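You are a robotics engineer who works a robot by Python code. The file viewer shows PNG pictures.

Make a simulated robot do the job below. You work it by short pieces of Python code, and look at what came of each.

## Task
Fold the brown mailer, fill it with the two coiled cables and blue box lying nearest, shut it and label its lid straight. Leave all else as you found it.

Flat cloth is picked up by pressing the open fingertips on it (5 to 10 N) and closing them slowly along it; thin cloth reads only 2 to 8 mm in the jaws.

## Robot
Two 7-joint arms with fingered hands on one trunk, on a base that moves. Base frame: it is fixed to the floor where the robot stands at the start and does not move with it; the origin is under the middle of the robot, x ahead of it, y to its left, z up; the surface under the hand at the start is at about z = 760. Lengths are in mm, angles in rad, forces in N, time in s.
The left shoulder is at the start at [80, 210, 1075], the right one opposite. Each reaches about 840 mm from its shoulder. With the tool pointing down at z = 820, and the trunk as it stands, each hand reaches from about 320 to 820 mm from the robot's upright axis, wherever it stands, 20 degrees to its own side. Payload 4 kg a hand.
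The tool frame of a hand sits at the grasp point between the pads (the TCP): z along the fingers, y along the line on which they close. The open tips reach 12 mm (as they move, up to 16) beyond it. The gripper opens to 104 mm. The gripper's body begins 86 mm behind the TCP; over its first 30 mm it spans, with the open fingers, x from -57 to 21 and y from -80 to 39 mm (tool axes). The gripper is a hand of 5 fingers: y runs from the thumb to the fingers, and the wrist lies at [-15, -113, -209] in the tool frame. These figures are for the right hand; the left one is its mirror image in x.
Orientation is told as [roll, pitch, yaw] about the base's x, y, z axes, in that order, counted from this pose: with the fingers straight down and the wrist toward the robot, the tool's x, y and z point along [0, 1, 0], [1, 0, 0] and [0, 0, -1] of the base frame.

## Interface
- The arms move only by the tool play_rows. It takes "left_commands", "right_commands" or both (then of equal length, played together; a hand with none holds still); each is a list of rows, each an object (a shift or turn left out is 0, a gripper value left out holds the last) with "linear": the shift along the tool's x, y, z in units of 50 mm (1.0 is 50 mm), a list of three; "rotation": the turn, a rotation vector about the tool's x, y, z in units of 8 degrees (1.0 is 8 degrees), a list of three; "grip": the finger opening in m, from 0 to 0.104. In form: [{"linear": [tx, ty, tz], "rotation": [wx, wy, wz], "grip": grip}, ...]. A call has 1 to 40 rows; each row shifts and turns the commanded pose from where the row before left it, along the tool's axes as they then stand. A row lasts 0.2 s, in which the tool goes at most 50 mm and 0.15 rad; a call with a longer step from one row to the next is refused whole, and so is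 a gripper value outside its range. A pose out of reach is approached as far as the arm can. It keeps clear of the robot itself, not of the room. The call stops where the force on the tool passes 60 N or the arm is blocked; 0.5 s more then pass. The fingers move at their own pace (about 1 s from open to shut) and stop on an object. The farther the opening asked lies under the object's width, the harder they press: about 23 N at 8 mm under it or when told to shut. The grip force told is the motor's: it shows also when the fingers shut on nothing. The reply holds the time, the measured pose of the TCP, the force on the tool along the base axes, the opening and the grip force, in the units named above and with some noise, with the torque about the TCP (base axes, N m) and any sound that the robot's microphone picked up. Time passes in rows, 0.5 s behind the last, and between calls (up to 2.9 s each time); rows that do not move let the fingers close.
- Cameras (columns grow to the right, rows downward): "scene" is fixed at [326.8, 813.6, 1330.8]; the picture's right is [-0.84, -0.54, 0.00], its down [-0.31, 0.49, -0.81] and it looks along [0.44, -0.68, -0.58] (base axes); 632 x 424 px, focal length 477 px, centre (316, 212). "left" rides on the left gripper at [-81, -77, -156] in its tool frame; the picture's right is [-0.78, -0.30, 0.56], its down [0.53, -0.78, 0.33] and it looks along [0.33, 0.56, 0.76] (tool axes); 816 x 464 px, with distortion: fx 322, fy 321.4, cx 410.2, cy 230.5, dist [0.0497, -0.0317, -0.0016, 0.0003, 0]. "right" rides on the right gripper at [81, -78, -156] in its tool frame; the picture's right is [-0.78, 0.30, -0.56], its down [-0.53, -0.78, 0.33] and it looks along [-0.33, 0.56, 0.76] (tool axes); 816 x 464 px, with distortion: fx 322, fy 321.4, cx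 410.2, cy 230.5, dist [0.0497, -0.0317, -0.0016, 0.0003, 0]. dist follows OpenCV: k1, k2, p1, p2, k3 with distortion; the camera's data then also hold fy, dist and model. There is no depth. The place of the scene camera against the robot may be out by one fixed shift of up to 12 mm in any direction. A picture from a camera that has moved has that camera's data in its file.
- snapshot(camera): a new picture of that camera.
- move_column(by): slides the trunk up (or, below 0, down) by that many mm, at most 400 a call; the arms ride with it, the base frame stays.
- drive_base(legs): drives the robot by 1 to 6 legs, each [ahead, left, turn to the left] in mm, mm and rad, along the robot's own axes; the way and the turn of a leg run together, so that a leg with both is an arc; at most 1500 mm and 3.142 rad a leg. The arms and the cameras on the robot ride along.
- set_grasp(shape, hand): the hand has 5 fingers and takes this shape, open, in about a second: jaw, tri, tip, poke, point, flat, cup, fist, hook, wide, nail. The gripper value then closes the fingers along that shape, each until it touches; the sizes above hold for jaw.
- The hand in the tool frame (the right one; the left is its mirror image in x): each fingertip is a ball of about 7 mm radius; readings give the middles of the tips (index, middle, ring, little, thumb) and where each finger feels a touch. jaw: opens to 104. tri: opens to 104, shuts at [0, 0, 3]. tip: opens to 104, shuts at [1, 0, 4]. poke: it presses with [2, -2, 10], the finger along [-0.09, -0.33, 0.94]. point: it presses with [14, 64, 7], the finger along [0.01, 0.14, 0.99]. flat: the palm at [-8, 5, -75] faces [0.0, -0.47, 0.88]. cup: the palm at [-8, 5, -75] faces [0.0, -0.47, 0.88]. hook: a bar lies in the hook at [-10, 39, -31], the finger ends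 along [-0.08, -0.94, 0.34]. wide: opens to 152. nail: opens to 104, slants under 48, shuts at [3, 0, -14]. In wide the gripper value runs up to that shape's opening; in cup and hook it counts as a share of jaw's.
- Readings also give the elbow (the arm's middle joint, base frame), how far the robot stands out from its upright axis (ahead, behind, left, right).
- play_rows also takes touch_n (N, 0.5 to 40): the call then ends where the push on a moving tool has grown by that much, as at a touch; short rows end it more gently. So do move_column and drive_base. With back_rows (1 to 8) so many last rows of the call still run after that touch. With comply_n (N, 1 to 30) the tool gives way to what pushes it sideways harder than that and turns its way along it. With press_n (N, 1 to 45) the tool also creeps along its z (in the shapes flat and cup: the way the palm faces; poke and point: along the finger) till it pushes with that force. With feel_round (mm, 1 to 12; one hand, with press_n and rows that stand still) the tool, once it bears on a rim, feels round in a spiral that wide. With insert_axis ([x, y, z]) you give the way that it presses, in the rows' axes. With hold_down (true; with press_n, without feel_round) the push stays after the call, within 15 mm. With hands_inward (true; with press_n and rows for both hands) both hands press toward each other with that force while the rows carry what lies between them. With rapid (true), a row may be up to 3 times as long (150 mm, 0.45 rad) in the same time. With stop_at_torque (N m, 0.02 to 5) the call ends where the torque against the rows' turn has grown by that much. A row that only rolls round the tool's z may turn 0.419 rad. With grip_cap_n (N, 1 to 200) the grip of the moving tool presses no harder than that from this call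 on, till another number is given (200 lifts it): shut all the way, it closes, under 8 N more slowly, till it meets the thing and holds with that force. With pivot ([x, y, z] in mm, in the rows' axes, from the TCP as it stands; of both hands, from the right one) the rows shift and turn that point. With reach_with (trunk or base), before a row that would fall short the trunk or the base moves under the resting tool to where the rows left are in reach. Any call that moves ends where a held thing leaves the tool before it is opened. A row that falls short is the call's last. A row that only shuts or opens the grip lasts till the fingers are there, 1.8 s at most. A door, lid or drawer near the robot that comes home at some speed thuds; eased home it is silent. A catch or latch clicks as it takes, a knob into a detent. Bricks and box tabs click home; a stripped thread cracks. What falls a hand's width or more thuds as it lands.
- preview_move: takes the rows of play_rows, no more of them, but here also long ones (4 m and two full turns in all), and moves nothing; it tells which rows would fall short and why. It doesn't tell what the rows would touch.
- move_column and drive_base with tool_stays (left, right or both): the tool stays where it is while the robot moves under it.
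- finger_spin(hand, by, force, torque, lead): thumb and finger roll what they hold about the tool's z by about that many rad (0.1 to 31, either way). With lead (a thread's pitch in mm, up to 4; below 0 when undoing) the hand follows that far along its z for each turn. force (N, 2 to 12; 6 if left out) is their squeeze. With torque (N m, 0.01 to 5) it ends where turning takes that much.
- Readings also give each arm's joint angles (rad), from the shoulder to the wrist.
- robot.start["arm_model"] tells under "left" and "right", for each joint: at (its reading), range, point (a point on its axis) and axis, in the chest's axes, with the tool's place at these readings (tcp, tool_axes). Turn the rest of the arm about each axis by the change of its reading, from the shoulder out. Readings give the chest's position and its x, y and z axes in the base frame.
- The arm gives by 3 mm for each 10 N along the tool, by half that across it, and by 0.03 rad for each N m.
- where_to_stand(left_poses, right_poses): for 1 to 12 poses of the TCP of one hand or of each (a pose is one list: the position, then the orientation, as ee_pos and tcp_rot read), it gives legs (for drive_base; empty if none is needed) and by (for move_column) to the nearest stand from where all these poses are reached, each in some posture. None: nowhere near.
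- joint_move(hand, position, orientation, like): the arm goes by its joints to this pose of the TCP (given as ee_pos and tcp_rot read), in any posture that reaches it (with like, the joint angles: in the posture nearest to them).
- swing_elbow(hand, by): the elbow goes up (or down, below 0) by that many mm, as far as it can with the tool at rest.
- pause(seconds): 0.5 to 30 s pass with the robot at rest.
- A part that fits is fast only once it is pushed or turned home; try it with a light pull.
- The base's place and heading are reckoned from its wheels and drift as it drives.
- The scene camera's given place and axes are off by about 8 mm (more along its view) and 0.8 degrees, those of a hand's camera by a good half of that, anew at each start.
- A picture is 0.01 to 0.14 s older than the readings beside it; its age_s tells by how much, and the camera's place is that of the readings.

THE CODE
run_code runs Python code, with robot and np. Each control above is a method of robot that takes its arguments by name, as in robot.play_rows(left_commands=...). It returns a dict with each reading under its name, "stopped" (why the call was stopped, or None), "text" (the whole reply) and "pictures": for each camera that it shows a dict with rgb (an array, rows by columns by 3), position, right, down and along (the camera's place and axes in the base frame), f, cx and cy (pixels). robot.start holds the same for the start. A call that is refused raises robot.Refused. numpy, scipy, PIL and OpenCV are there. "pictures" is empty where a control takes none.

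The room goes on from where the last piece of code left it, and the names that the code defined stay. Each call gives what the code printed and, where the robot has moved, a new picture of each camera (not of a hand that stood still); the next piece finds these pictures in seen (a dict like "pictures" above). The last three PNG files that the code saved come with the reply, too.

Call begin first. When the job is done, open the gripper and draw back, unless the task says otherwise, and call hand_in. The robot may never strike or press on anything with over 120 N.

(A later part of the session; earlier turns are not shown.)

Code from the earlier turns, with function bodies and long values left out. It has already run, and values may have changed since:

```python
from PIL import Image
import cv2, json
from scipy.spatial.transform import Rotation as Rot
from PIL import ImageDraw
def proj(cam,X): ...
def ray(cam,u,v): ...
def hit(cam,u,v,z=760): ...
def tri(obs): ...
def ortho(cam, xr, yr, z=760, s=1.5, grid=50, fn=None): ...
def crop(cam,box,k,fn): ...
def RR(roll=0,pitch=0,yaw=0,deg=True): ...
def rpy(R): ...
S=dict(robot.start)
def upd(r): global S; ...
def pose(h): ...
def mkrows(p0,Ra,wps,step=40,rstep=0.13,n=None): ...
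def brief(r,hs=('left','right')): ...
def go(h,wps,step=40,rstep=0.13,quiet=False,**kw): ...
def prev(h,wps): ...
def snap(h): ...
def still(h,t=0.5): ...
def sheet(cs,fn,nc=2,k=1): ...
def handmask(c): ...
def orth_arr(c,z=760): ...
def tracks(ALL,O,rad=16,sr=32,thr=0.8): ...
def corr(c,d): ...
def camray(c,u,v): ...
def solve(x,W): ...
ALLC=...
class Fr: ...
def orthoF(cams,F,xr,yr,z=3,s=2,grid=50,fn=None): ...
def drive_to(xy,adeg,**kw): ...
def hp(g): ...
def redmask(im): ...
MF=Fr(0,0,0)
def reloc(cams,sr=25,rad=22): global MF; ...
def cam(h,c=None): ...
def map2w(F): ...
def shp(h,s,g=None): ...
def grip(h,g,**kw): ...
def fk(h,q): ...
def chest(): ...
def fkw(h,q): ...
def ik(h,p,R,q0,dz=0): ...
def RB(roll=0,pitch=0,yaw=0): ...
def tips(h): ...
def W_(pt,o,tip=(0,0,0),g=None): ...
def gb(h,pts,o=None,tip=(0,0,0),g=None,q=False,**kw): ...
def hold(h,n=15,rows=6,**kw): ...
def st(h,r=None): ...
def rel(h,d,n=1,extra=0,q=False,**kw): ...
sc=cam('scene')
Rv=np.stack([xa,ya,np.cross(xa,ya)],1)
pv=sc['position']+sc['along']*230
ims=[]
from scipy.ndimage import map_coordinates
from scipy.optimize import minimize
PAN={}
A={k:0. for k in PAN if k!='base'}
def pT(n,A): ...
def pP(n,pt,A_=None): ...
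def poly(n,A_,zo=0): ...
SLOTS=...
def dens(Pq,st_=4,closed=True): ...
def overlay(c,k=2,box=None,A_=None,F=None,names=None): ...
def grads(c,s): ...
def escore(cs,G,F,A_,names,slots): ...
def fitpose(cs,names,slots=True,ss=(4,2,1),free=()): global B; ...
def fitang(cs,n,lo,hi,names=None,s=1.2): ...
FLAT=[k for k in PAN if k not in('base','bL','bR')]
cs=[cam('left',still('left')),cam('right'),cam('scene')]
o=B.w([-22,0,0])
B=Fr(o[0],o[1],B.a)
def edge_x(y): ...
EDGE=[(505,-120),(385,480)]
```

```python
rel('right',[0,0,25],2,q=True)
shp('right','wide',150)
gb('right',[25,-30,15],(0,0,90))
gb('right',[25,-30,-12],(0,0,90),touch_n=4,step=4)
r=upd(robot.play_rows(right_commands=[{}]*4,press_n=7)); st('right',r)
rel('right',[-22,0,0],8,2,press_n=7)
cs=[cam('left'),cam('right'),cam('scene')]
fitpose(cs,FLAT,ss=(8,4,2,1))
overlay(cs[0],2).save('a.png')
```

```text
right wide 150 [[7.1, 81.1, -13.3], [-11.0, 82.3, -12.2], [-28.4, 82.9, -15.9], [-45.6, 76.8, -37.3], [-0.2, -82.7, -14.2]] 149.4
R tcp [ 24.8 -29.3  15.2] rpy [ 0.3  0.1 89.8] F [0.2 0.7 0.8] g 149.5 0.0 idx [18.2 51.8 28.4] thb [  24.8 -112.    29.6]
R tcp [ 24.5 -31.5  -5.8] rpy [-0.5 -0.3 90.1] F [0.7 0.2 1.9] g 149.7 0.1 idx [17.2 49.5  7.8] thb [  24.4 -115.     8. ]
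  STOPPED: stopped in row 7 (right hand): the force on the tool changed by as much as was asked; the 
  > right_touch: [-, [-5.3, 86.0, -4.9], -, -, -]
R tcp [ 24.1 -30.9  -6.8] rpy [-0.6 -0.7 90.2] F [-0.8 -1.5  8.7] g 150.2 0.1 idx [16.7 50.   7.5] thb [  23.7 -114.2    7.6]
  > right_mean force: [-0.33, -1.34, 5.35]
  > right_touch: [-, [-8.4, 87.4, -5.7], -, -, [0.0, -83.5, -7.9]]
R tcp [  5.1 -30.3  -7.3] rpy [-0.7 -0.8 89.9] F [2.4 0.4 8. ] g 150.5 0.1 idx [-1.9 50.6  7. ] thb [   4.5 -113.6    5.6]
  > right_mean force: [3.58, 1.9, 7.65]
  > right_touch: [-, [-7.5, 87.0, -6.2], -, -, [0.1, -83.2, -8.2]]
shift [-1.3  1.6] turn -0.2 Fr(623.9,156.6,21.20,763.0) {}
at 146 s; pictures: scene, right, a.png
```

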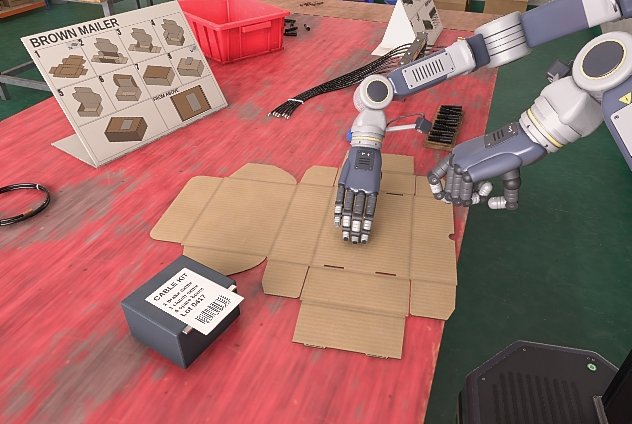

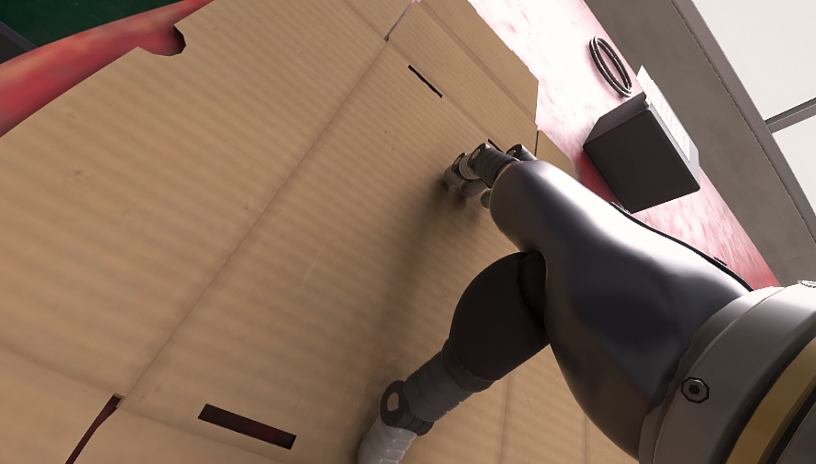

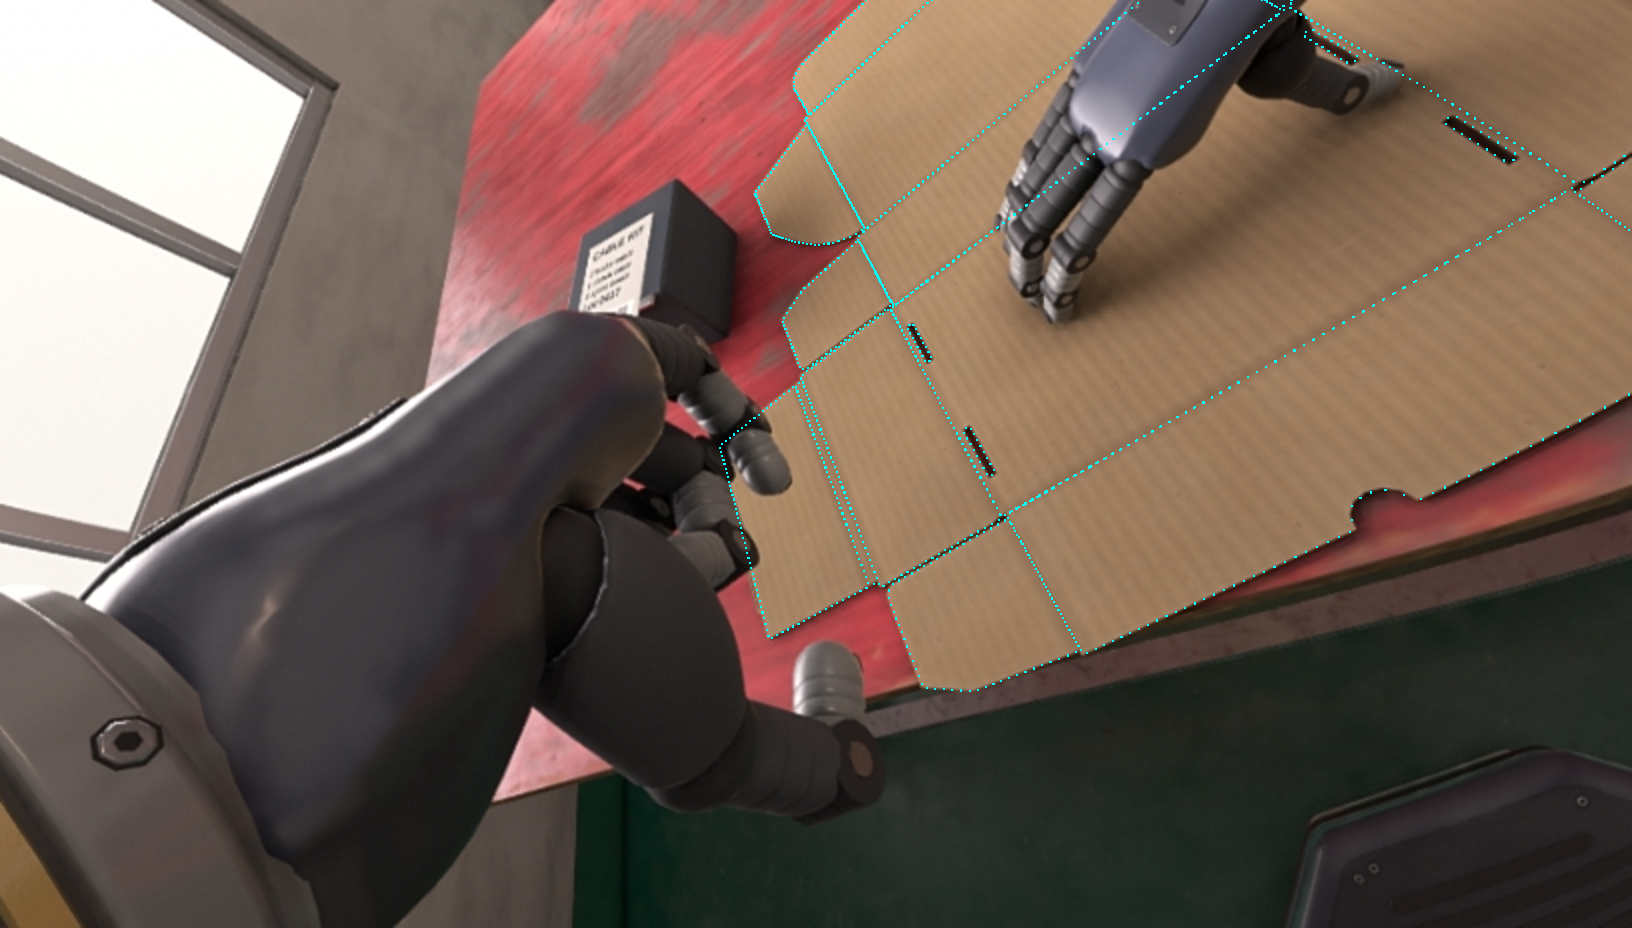

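```python
rel('right',[0,0,120],4,q=True)
TFM=Fr(481,0,11.3)
orthoF(ALLC[:14],TFM,(-60,500),(-400,700),z=0,s=1.4,grid=50,fn='a.png')
shp('right','poke');shp('left','poke')
```

```text
right poke None [[2.4, 5.7, 5.5], [-9.7, -2.5, -45.0], [-24.2, -6.3, -51.0], [-39.6, -8.3, -56.9], [10.2, 0.4, -38.8]] 0.2
left poke None [[-0.6, 7.3, 4.5], [9.2, -2.7, -41.9], [24.8, -6.9, -50.0], [39.0, -8.6, -56.0], [-8.8, 0.5, -40.0]] 0.0
at 151 s; pictures: scene, right, left, a.png
```

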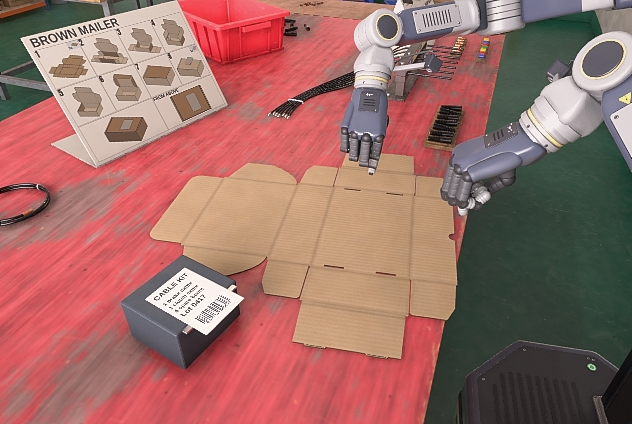

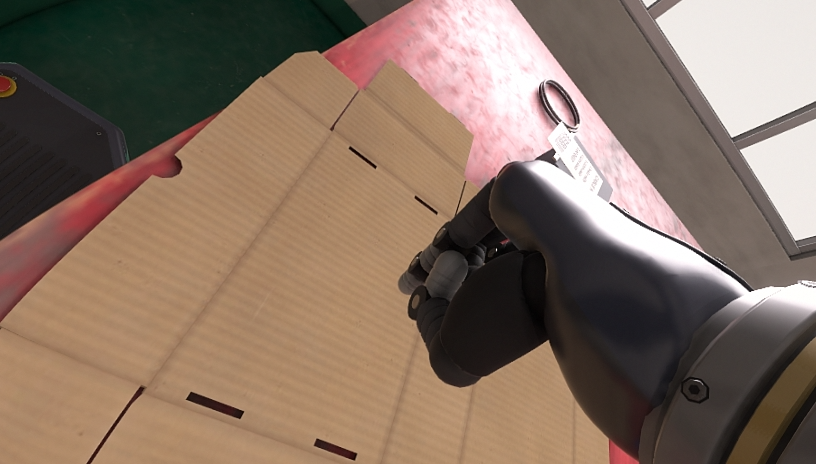

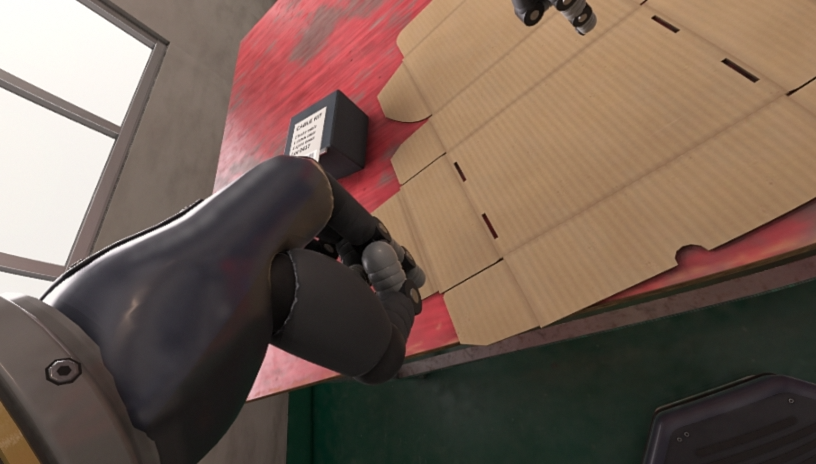

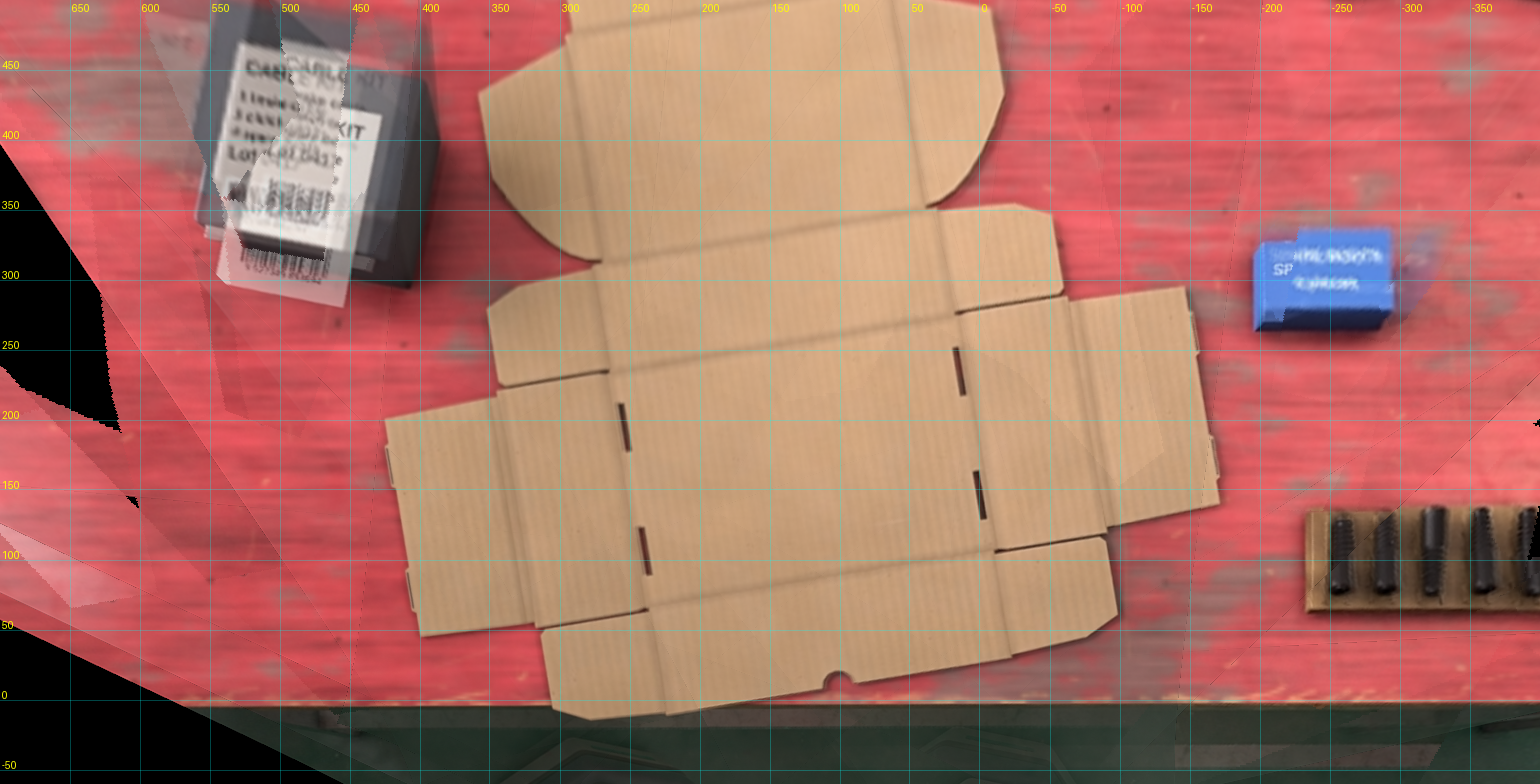

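```python
TFM=Fr(478,0,11.5)
def go2(wl,wr,step=40,rstep=0.13,extra=0,**kw):
    ns=[];pl,Rl=pose('left');pr,Rr=pose('right');a,Ra,b,Rb=pl,Rl,pr,Rr
    for u,v in zip(wl,wr):
        k=max(np.linalg.norm(u[0]-a)/step,np.linalg.norm(v[0]-b)/step,Rot.from_matrix(Ra.T@u[1]).magnitude()/rstep,Rot.from_matrix(Rb.T@v[1]).magnitude()/rstep)
        ns.append(max(1,int(np.ceil(k-1e-9))));a,Ra,b,Rb=u[0],u[1],v[0],v[1]
    L=mkrows(pl,Rl,wl,n=ns)+[{}]*extra;Rr_=mkrows(pr,Rr,wr,n=ns)+[{}]*extra
    for i in range(0,len(L),40):
        r=upd(robot.play_rows(left_commands=L[i:i+40],right_commands=Rr_[i:i+40],**kw))
        if r['stopped']: break
    st('left',r);st('right',r);return r
def IX(h): return np.array(S[h+'_fingertips'][0],float)
def TB(h): return np.array(S[h+'_fingertips'][4],float)
gb('right',[92,-218,130],(0,0,0),IX('right'))
gb('left',[92,218,130],(0,0,0),IX('left'))
for h,s_ in (('right',-1),('left',1)):
    gb(h,[92,218*s_,18],(0,0,0),IX(h))
    gb(h,[92,218*s_,0],(0,0,0),IX(h),touch_n=2.5,step=3)
```

```text
R tcp [  90.8 -217.9  134.8] rpy [-0.2  0.  -0. ] F [-0.8 -0.6  0.2] g 0.2 0.1 idx [  91.8 -217.   131.5] thb [  87.9 -210.8  175.9]
L tcp [ 90.4 221.9 133.1] rpy [-0.1 -0.2  0.2] F [ 1.4 -0.4  0. ] g 0.0 0.0 idx [ 89.8 218.6 130.4] thb [ 86.7 216.1 173.6]
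R tcp [  90.6 -218.    20.6] rpy [0.2 0.3 0.2] F [-0.1 -0.1 -0.3] g 0.2 0.0 idx [  91.5 -217.1   17.3] thb [  87.9 -211.2   61.7]
R tcp [  93.6 -219.4    8.6] rpy [ 0.3 -0.2 -0.5] F [ 0.   0.9 -0.5] g 0.2 0.1 idx [  93.8 -216.3    5.9] thb [  90.6 -212.6   49.7]
  STOPPED: stopped in row 6 (right hand): the force on the tool changed by as much as was asked; the 
L tcp [ 92.6 224.1  22.2] rpy [ 0.   0.  -0.3] F [ 0.4  0.7 -0.5] g 0.0 0.0 idx [ 91.9 220.9  19.5] thb [ 89.  218.4  62.7]
L tcp [ 92.4 219.7   8.4] rpy [0.1 0.1 0.3] F [ 0.1 -0.4  0.4] g 0.0 0.0 idx [ 92.3 217.9   5. ] thb [ 88.9 213.9  48.9]
  STOPPED: stopped in row 7 (left hand): the force on the tool changed by as much as was asked; the c
at 163 s; pictures: scene, right, left
```

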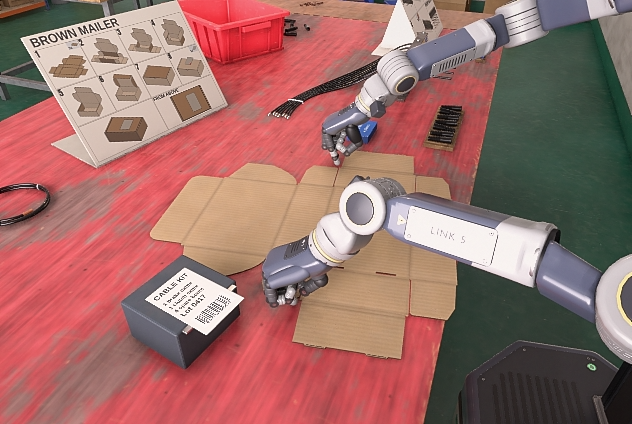

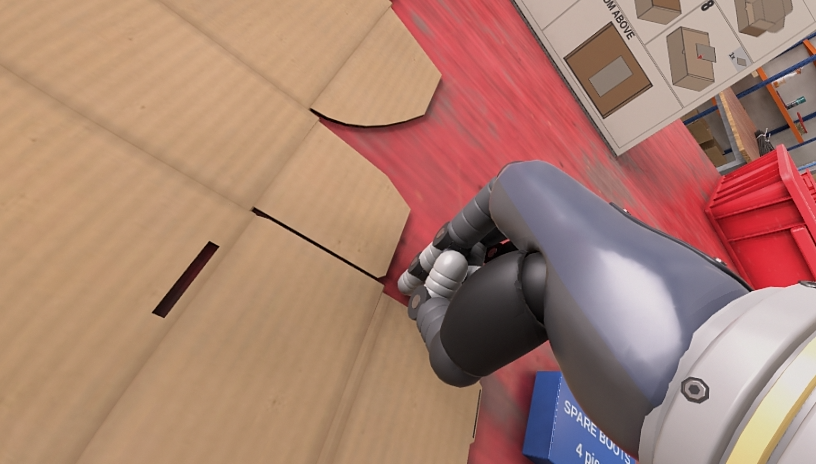

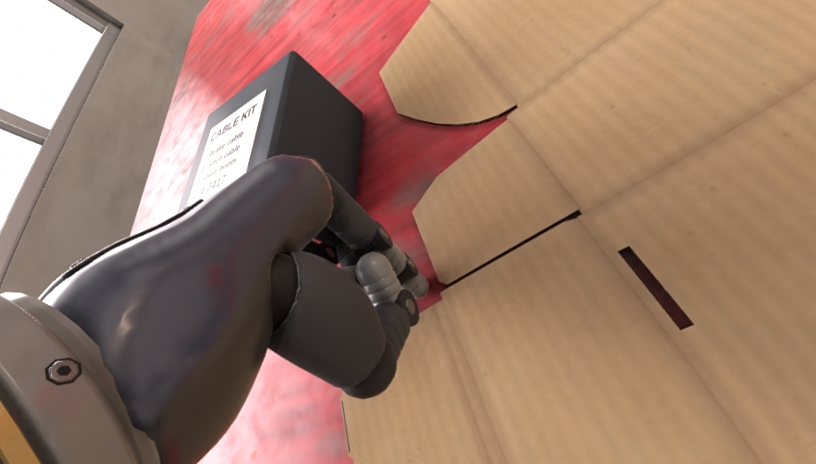

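```python
TF=map2w(TFM); o=TF.w([48,155,0]); Bt=Fr(o[0],o[1],TF.a)
Rl=pose('left')[1];Rr=pose('right')[1]; zl=pose('left')[0][2];zr=pose('right')[0][2]
wl=[];wr=[]
for t in np.linspace(0,1,6):
    o=B.o*(1-t)+Bt.o*t; F=Fr(o[0],o[1],B.a*(1-t)+Bt.a*t)
    a=F.w([87,214,0])-Rl@IX('left'); a[2]=zl; b=F.w([87,-214,0])-Rr@IX('right'); b[2]=zr
    wl.append((a,Rl));wr.append((b,Rr))
r=go2(wl,wr,step=6,press_n=2)
B=Bt
cs=[cam('left'),cam('right'),cam('scene')]
fitpose(cs,FLAT,ss=(8,4,2,1))
sheet([overlay(c,1) for c in cs],'a.png',2)
```

```text
L tcp [  4.2 246.8  10.7] rpy [0.1 0.1 0.3] F [0.9 0.3 2.1] g 0.0 0.2 idx [  5.  245.1   7.3] thb [  0.7 241.   51.2]
  > left_touch: [[-4.5, 4.4, 10.6], -, -, -, -]
R tcp [ -71.6 -178.5    9.2] rpy [ 0.3 -0.3 -0.5] F [ 0.7 -0.2  1.4] g 0.2 0.0 idx [ -71.6 -176.6    6.8] thb [ -74.7 -172.    49.7]
  > right_touch: [[2.8, 0.7, 10.0], -, -, -, -]
shift [24.   0.7] turn -4.43 Fr(517.5,165.0,7.03,763.0) {}
at 170 s; pictures: scene, right, left, a.png
```

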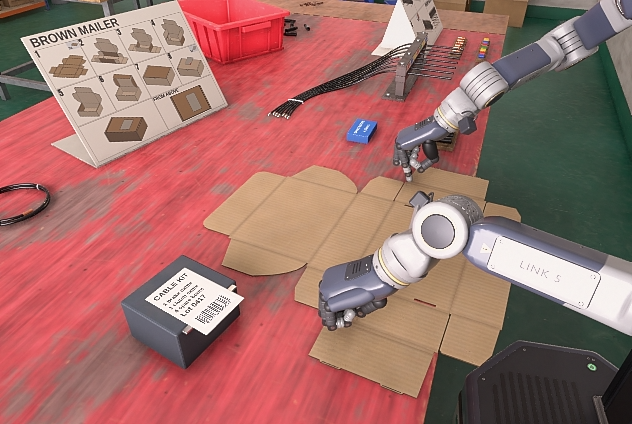

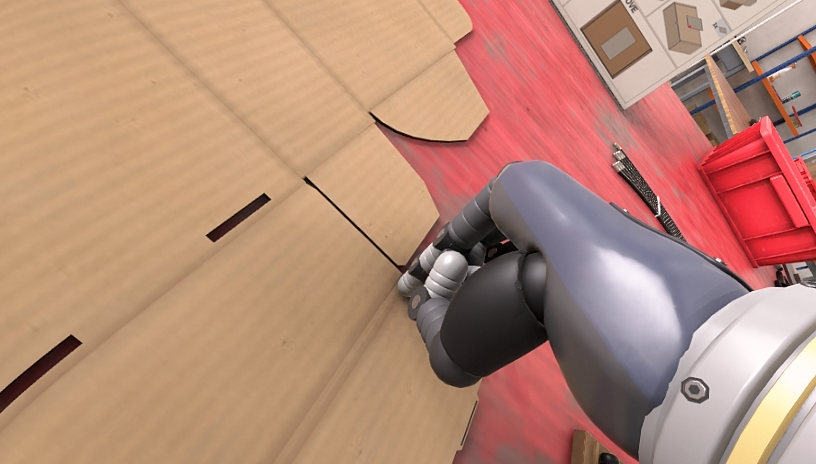

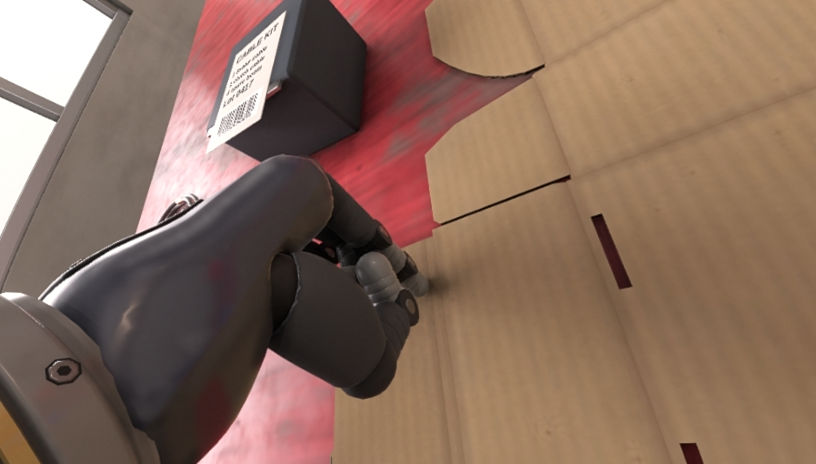

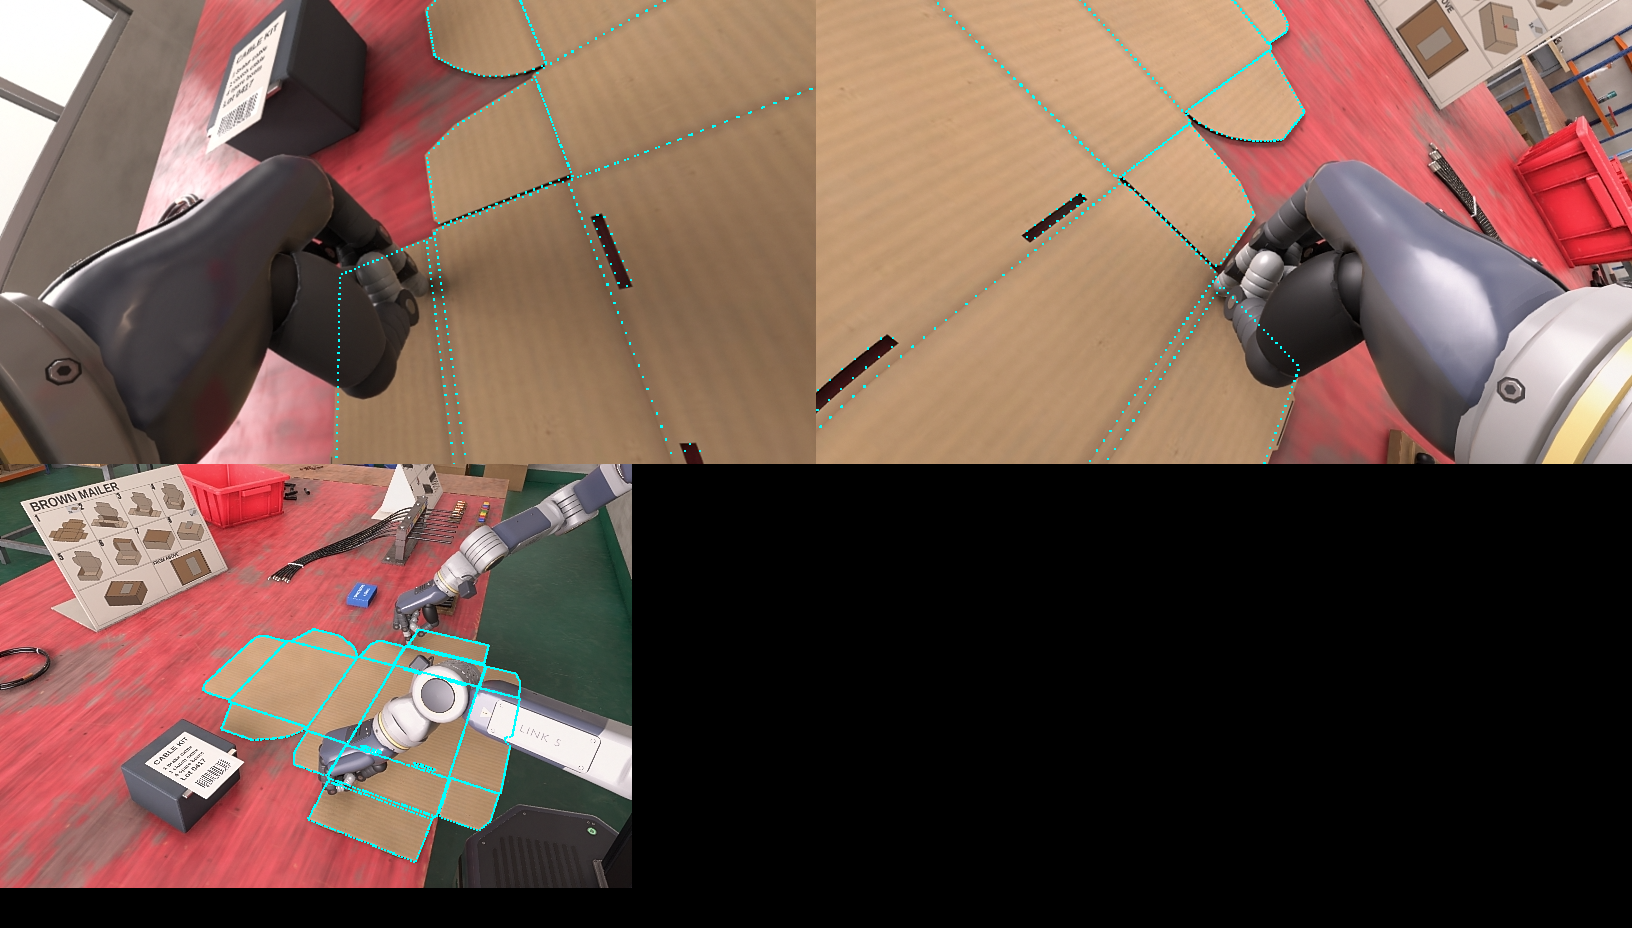

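```python
def place_notch():
    for h,s_ in (('right',-1),('left',1)):
        rel(h,[0,0,15],1,q=True)
        gb(h,[94,217*s_,18],None,IX(h),q=True)
        gb(h,[94,217*s_,0],None,IX(h),touch_n=2.5,step=3)
def pull_to(Bt,n=4):
    Rl=pose('left')[1];Rr=pose('right')[1]; zl=pose('left')[0][2]-0.7;zr=pose('right')[0][2]-0.7
    wl=[];wr=[]
    for t in np.linspace(0,1,n):
        o=B.o*(1-t)+Bt.o*t; F=Fr(o[0],o[1],B.a*(1-t)+Bt.a*t)
        a=F.w([87,215,0])-Rl@IX('left'); a[2]=zl; b=F.w([87,-215,0])-Rr@IX('right'); b[2]=zr
        wl.append((a,Rl));wr.append((b,Rr))
    return go2(wl,wr,step=5)
place_notch(); pull_to(Bt); B=Bt
cs=[cam('left'),cam('right'),cam('scene')]
fitpose(cs,FLAT,ss=(8,4,2,1)); print(TF.l(B.o))
```

```text
R tcp [  93.9 -219.8    8. ] rpy [ 0.3 -0.2 13.7] F [ 0.5  0.5 -1.1] g 0.2 0.0 idx [  93.4 -217.9    5.6] thb [  89.4 -214.2   48.5]
  STOPPED: stopped in row 6 (right hand): the force on the tool changed by as much as was asked; the 
L tcp [ 93.5 218.5   8.7] rpy [ 0.1  0.1 14.5] F [-0.9 -0.4  0.7] g 0.0 0.0 idx [ 93.3 215.2   5.5] thb [ 91.5 212.   49.2]
  STOPPED: stopped in row 6 (left hand): the force on the tool changed by as much as was asked; the c
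  > left_touch: [[-5.0, 3.1, 10.3], -, -, -, -]
L tcp [ 47.2 220.7   7.9] rpy [ 0.   0.1 14.5] F [ 1.3 -1.   2.3] g 0.0 0.1 idx [ 46.  218.6   4. ] thb [ 45.2 214.2  48.4]
  > left_touch: [[-2.4, -2.2, 8.0], -, -, -, -]
R tcp [  80.4 -212.7    8.9] rpy [ 0.3 -0.2 13.7] F [0.3 0.2 1.8] g 0.2 0.0 idx [  80.  -210.8    6.5] thb [  75.9 -207.1   49.4]
  > right_touch: [[4.6, 2.2, 10.9], -, -, -, -]
shift [ 4.7 -2.1] turn -0.43 Fr(499.2,158.4,11.04,763.0) {}
[ 52.69321064 152.85106531   0.        ]
at 179 s; pictures: scene, left
```

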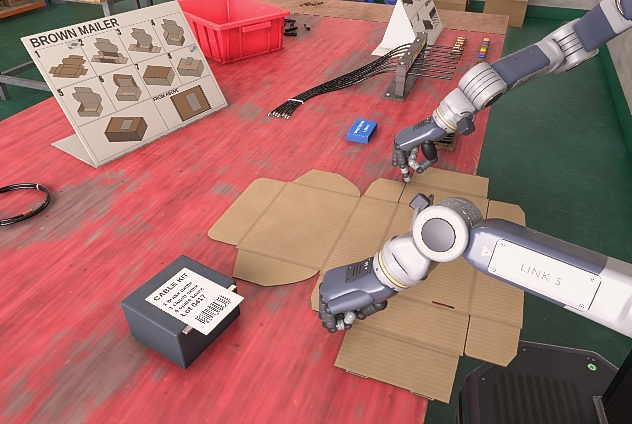

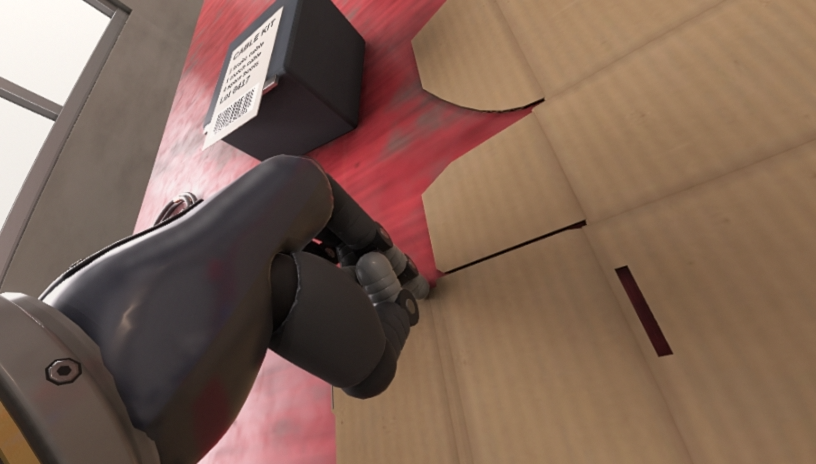

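```python
rel('left',[0,0,30],1,q=True);rel('right',[0,0,30],1,q=True)
go2([W_([0,280,220],(0,0,-10))],[W_([0,-260,220],(0,0,30))])
BMAP=Fr(*MF.l(B.o)[:2],B.a-MF.a)
drive_to(B.w([-500,0,0])[:2],B.a)
go2([W_([-20,260,220],(0,0,-25))],[W_([-20,-260,220],(0,0,25))])
upd(robot.pause(seconds=0.5))
def relocB(cs):
    global B
    Bm=Fr(*MF.l(B.o)[:2],B.a-MF.a); reloc(cs); B=map2w(Bm)
relocB([cam('left'),cam('right')])
cs=[cam('left'),cam('right'),cam('scene')]
fitpose(cs,FLAT,ss=(2,1)); TF=map2w(TFM); print(TF.l(B.o))
```

```text
L tcp [  0.3 279.8 220.3] rpy [ -0.2   0.1 -10. ] F [0.1 0.3 0.3] g 0.0 0.1 idx [ -0.6 276.5 217.3] thb [ -4.2 274.9 260.8]
R tcp [   1.6 -261.7  219.1] rpy [-0.1  0.3 29.9] F [ 0.  -0.4 -0.5] g 0.2 0.1 idx [   0.7 -260.1  216.7] thb [  -4.1 -257.2  259.6]
[7.7, 57.1, 0.195] None
L tcp [-20.  259.5 221.5] rpy [  0.2   0.2 -24.7] F [ 0.1 -0.   0.3] g 0.0 0.0 idx [-21.7 256.6 218.5] thb [-25.6 255.6 262. ]
R tcp [ -20.9 -260.7  222. ] rpy [ 0.3  0.  25.1] F [0.5 0.  0.5] g 0.2 0.2 idx [ -21.7 -259.   219.6] thb [ -26.3 -256.1  262.5]
reloc 30 med 0.62 Fr(1.9,-5.9,0.19,763.0)
shift [-1.4  1.6] turn -0.06 Fr(498.8,157.4,11.21,763.0) {}
[ 51.26609282 154.49720743   0.        ]
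at 186 s; pictures: scene, right, left
```

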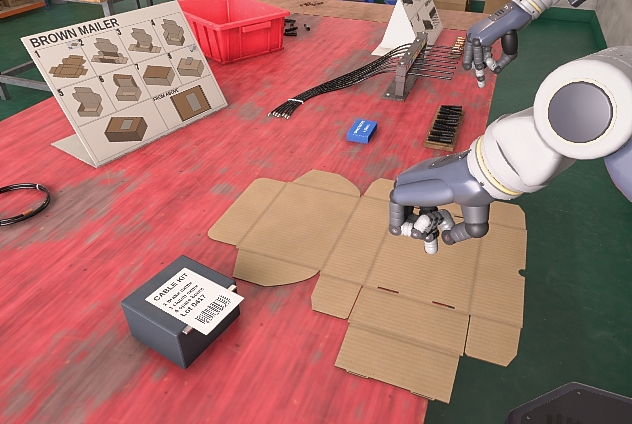

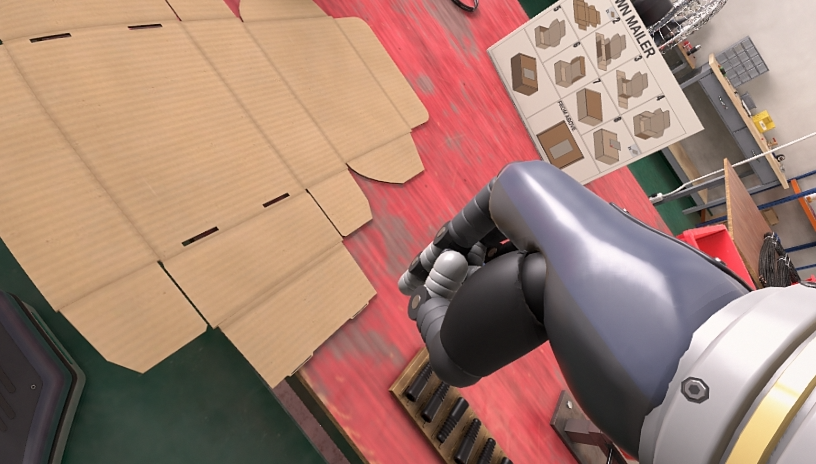

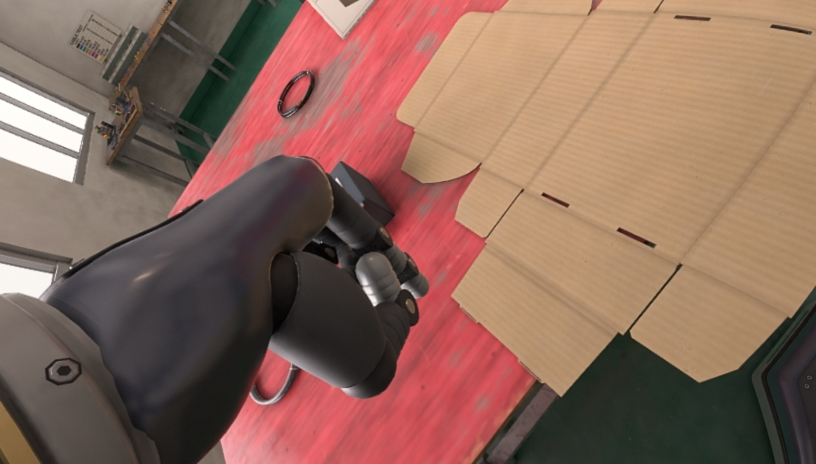

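```python
shp('right','jaw',70); shp('left','nail',46)
gb('right',[25,-62,120],(0,0,90),q=True)
gb('right',[25,-62,22],(0,0,90),q=True)
gb('right',[25,-62,5],(0,0,90),touch_n=4,step=4,q=True)
hold('right',20)
TL=TB('left')
gb('left',[-180,85,80],(0,-25,0),TL)
gb('left',[[-180,85,-13],[-153,85,-13]],(0,-25,0),TL,step=20)
```

```text
right jaw 70 [[6.4, 42.1, 3.5], [-11.8, 42.7, 4.1], [-27.1, 42.3, 0.2], [-43.0, 44.2, -13.0], [-0.1, -43.0, 2.3]] 70.1
left nail 46 [[-1.5, 30.5, -13.6], [9.4, -4.5, -46.4], [24.6, -7.1, -54.5], [36.4, -8.7, -62.0], [-0.4, -29.6, -14.7]] 45.4
R tcp [ 24.6 -61.   11.1] rpy [-0.2 -0.4 89.6] F [-1.9 -1.4 19.8] g 69.1 2.3 idx [ 18.5 -18.9   7.9] thb [  24.1 -105.5    7.5]
  > right_mean force: [-0.92, -1.29, 17.42]
  > right_still pressing with: 20
  > right_touch: [[10.0, 44.8, 11.1], [-7.8, 41.4, 11.5], -, -, [3.5, -49.2, 11.0]]
L tcp [-145.8   85.4   80.2] rpy [ -0.1 -25.3   0.1] F [-0.5 -0.  -0.4] g 45.9 0.1 idx [-124.    83.9  105.5] thb [-178.9   85.    80.9]
L tcp [-146.2   83.4   19.7] rpy [ -0.3 -24.7   0.1] F [-0.2 -0.6 -0.5] g 45.9 0.1 idx [-124.2   82.    44.8] thb [-179.2   83.1   20.7]
  > left hand out of reach, approached as far as the arm can: row 4 (row 4: joint 3 at its end (1 is at the shoulder); short by 14.0 mm and 0.0 rad)
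at 201 s; pictures: scene, right, left
```

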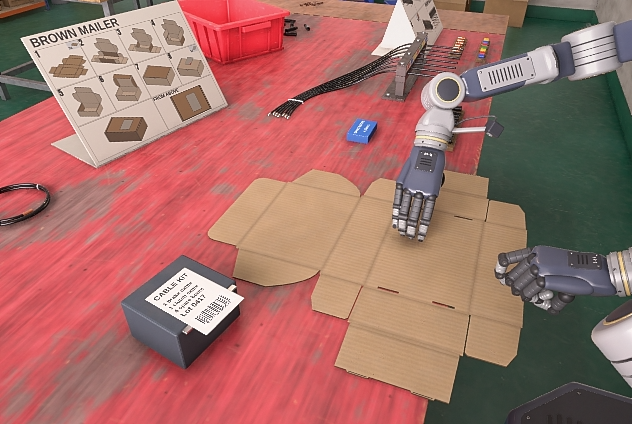

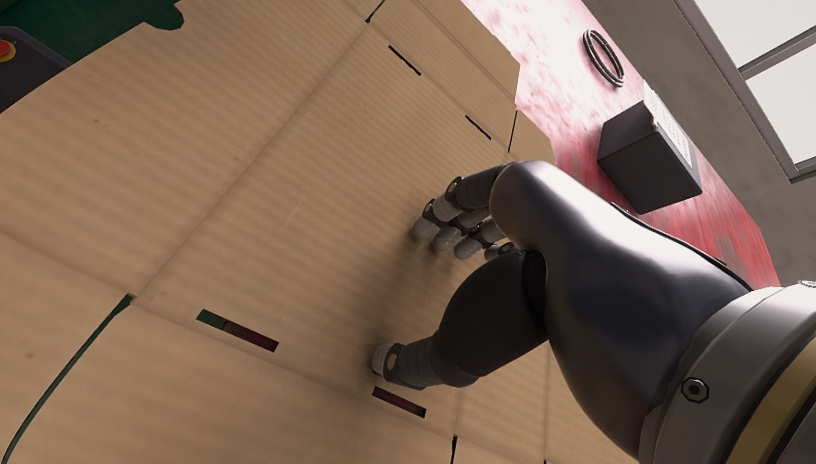

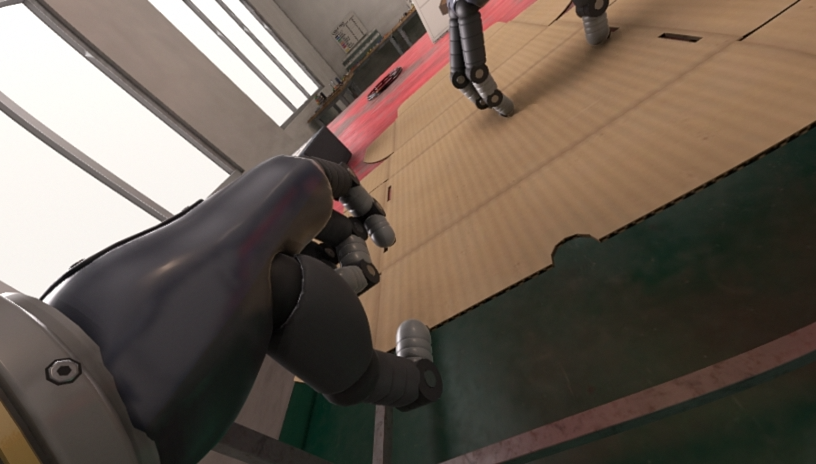

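```python
print(S['left_joint angles'],S['left_elbow'],S['right_joint angles'],S['right_elbow'],S['chest position'],S['stands out'])
gb('left',[-180,85,80],(0,-20,-25),TL)
print(S['left_joint angles'],S['left_elbow'])
r=prev('left',[W_([-180,85,-13],(0,-25,-25),TL),W_([-153,85,-13],(0,-25,-25),TL)])
```

```text
[0.614, 0.908, -2.56, 1.96, -0.483, -1.696, 2.094] [210.6, 463.4, 1020.8] [0.476, 1.03, -1.48, 1.007, 1.686, -1.066, -1.237] [369.1, -223.6, 1038.0] [9.7, 58.5, 1192.7] [588.0, 270.0, 434.0, 418.0]
L tcp [-144.8   81.    25.5] rpy [  0.3 -24.6  -2.1] F [ 0.  -0.3  0.1] g 45.9 0.1 idx [-122.7   78.6   50.5] thb [-177.8   81.7   26.6]
  > left hand out of reach, approached as far as the arm can: row 1 (row 1: joint 3 at its end (1 is at the shoulder); short by 9.0 mm and 0.07 rad)
[0.632, 0.929, -2.56, 1.983, -0.492, -1.665, 2.063] [209.4, 472.7, 1026.9]
left hand would fall short: row 1, 2, 3, 4 (row 1: joint 3 at its end (1 is at the shoulder); short by 10.0 mm and 0.087 rad; another posture of the arm reaches the last pose; with reach_with the robot looks for a place from which the rows are in reach)
left fingertips at the last pose, as now bent (base frame): [[384.0, 198.0, 774.0], [343.0, 218.0, 789.0], [341.0, 235.0, 795.0], [340.0, 248.0, 800.0], [331.0, 211.0, 749.0]]
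at 202 s; pictures: scene, left
```

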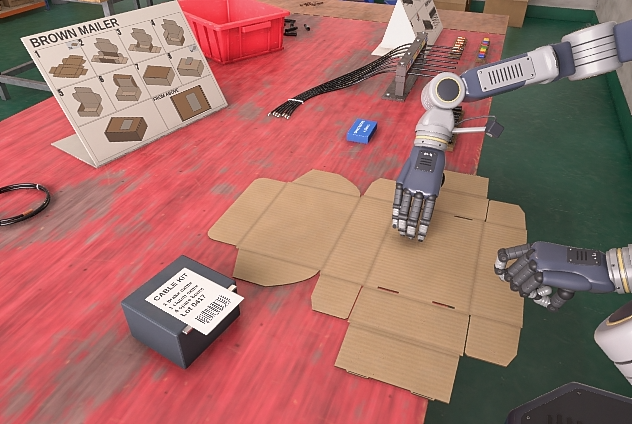

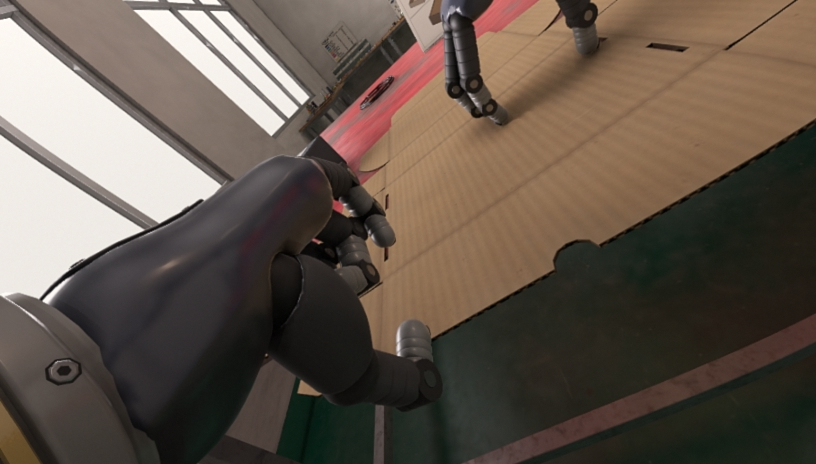

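```python
gb('right',[25,-100,150],(0,0,70))
r=upd(robot.joint_move(hand='left',position=list(B.w([-60,250,200])),orientation=list(rpy(RB(0,0,-25))),like=[1.2,1.2,-1.0,1.7,1.3,-1.4,0.1])); st('left',r); print(S['left_joint angles'])
drive_to(B.w([-570,0,0])[:2],B.a)
upd(robot.move_column(by=-50))
go2([W_([-20,260,220],(0,0,-25))],[W_([-20,-260,220],(0,0,25))])
upd(robot.pause(seconds=0.5))
relocB([cam('left'),cam('right')])
cs=[cam('left'),cam('right'),cam('scene')]
fitpose(cs,FLAT,ss=(2,1)); TF=map2w(TFM); print(TF.l(B.o))
print(S['left_joint angles'],S['right_joint angles'])
r=prev('left',[W_([-180,85,80],(0,-20,-20),TL),W_([-180,85,-13],(0,-25,-20),TL),W_([-153,85,-13],(0,-25,-20),TL)])
r=prev('right',[W_([25,-62,120],(0,0,90)),W_([25,-62,10],(0,0,90))])
```

```text
R tcp [  26.3 -101.3  140.7] rpy [-0.1  0.  70.2] F [ 0.5 -0.2  0.4] g 69.6 0.0 idx [ 34.9 -60.3 136.6] thb [  12.2 -141.8  138. ]
L tcp [-59.4 250.3 199. ] rpy [  0.2   0.2 -25. ] F [-0.2 -0.8  0.3] g 45.9 0.1 idx [-32.4 236.1 212.5] thb [-86.4 262.4 213.8]
[1.285, 0.899, -1.173, 2.04, 1.03, -1.511, 0.014]
[-63.6, 49.5, 0.193] None
L tcp [-17.  258.4 219.3] rpy [ -0.2   0.2 -24.9] F [ 0.6  1.1 -0.6] g 45.9 0.1 idx [ 10.  244.2 232.8] thb [-44.  270.5 234.1]
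R tcp [ -20.9 -259.1  219.6] rpy [ 0.2 -0.2 25. ] F [0.2 0.7 0.7] g 69.6 0.1 idx [  14.3 -236.2  215.6] thb [ -59.6 -277.6  216.8]
reloc 24 med 0.7 Fr(-5.1,17.0,-1.09,763.0)
shift [  1.1 -10.8] turn 1.03 Fr(498.2,158.7,10.95,763.0) {}
[ 52.23081082 143.71810986   0.        ]
[0.934, 1.199, -0.977, 1.602, 1.15, -1.485, 0.0] [1.075, 1.496, -1.326, 1.606, 1.457, -1.169, 0.073]
every row is in reach
left fingertips at the last pose, as now bent (base frame): [[385.0, 206.0, 774.0], [343.0, 222.0, 789.0], [339.0, 239.0, 795.0], [338.0, 252.0, 800.0], [331.0, 214.0, 749.0]]
every row is in reach
right fingertips at the last pose, as now bent (base frame): [[521.0, 141.0, 769.0], [538.0, 145.0, 769.0], [554.0, 148.0, 773.0], [569.0, 152.0, 786.0], [543.0, 59.0, 770.0]]
at 213 s; pictures: scene, right, left
```

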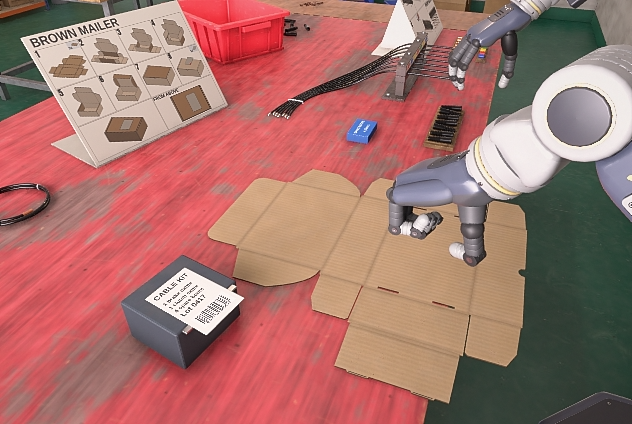

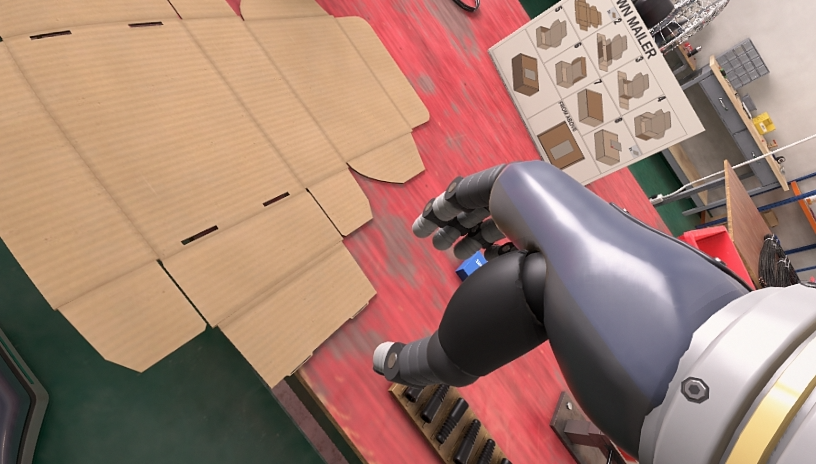

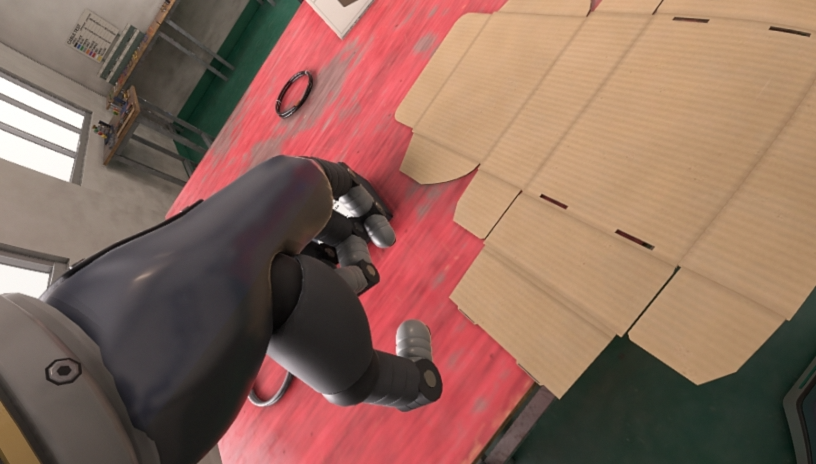

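```python
def tie(hand_cs,names,ss=(4,2,1)):
    global B,MF
    fitpose(hand_cs,names,ss=ss); Bh=B
    fitpose([cam('scene')],names,ss=ss); Bs=B
    da=Bh.a-Bs.a; o=Bh.w(Bs.l(MF.o)); MF=Fr(o[0],o[1],MF.a+da); B=Bh; print('MF',MF,'box in table',map2w(TFM).l(B.o).round(1),round(B.a-map2w(TFM).a,2))
tie(cs[:2],FLAT)
gb('right',[25,-62,120],(0,0,90),q=True)
gb('right',[25,-62,22],(0,0,90),q=True)
gb('right',[25,-62,5],(0,0,90),touch_n=4,step=4,q=True)
hold('right',15)
TL=TB('left')
gb('left',[-180,85,80],(0,-25,-15),TL)
gb('left',[[-180,85,-14],[-153,85,-14]],(0,-25,-15),TL,step=20)
```

```text
shift [-0.5 -0.8] turn 0.13 Fr(497.9,157.8,11.09,763.0) {}
shift [0.8 9.1] turn -0.85 Fr(496.9,166.9,10.24,763.0) {}
MF Fr(-1.8,0.5,-0.24,763.0) box in table [ 52.4 152.    0. ] -0.17
R tcp [ 22.6 -61.6  10.3] rpy [-0.3 -0.3 90.1] F [-0.8 -1.8 13.7] g 68.9 0.0 idx [ 16.7 -20.1   6.4] thb [  23.2 -104.5    7.4]
  > right_mean force: [-1.03, -1.14, 12.93]
  > right_still pressing with: 15
  > right_touch: [[10.7, 44.6, 10.7], [-8.3, 40.6, 11.0], -, -, [4.0, -47.8, 11.0]]
L tcp [-149.    77.3   77.2] rpy [  0.1 -24.9 -15. ] F [-0.4  0.7  0.1] g 45.9 0.0 idx [-128.2   70.1  102.4] thb [-181.    85.4   78.1]
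L tcp [-119.9   75.7  -13.4] rpy [  0.1 -24.8 -15. ] F [-0.1 -0.5 -0.5] g 45.9 0.1 idx [-99.1  68.5  11.7] thb [-151.9   83.8  -12.5]
at 225 s; pictures: scene, right, left
```

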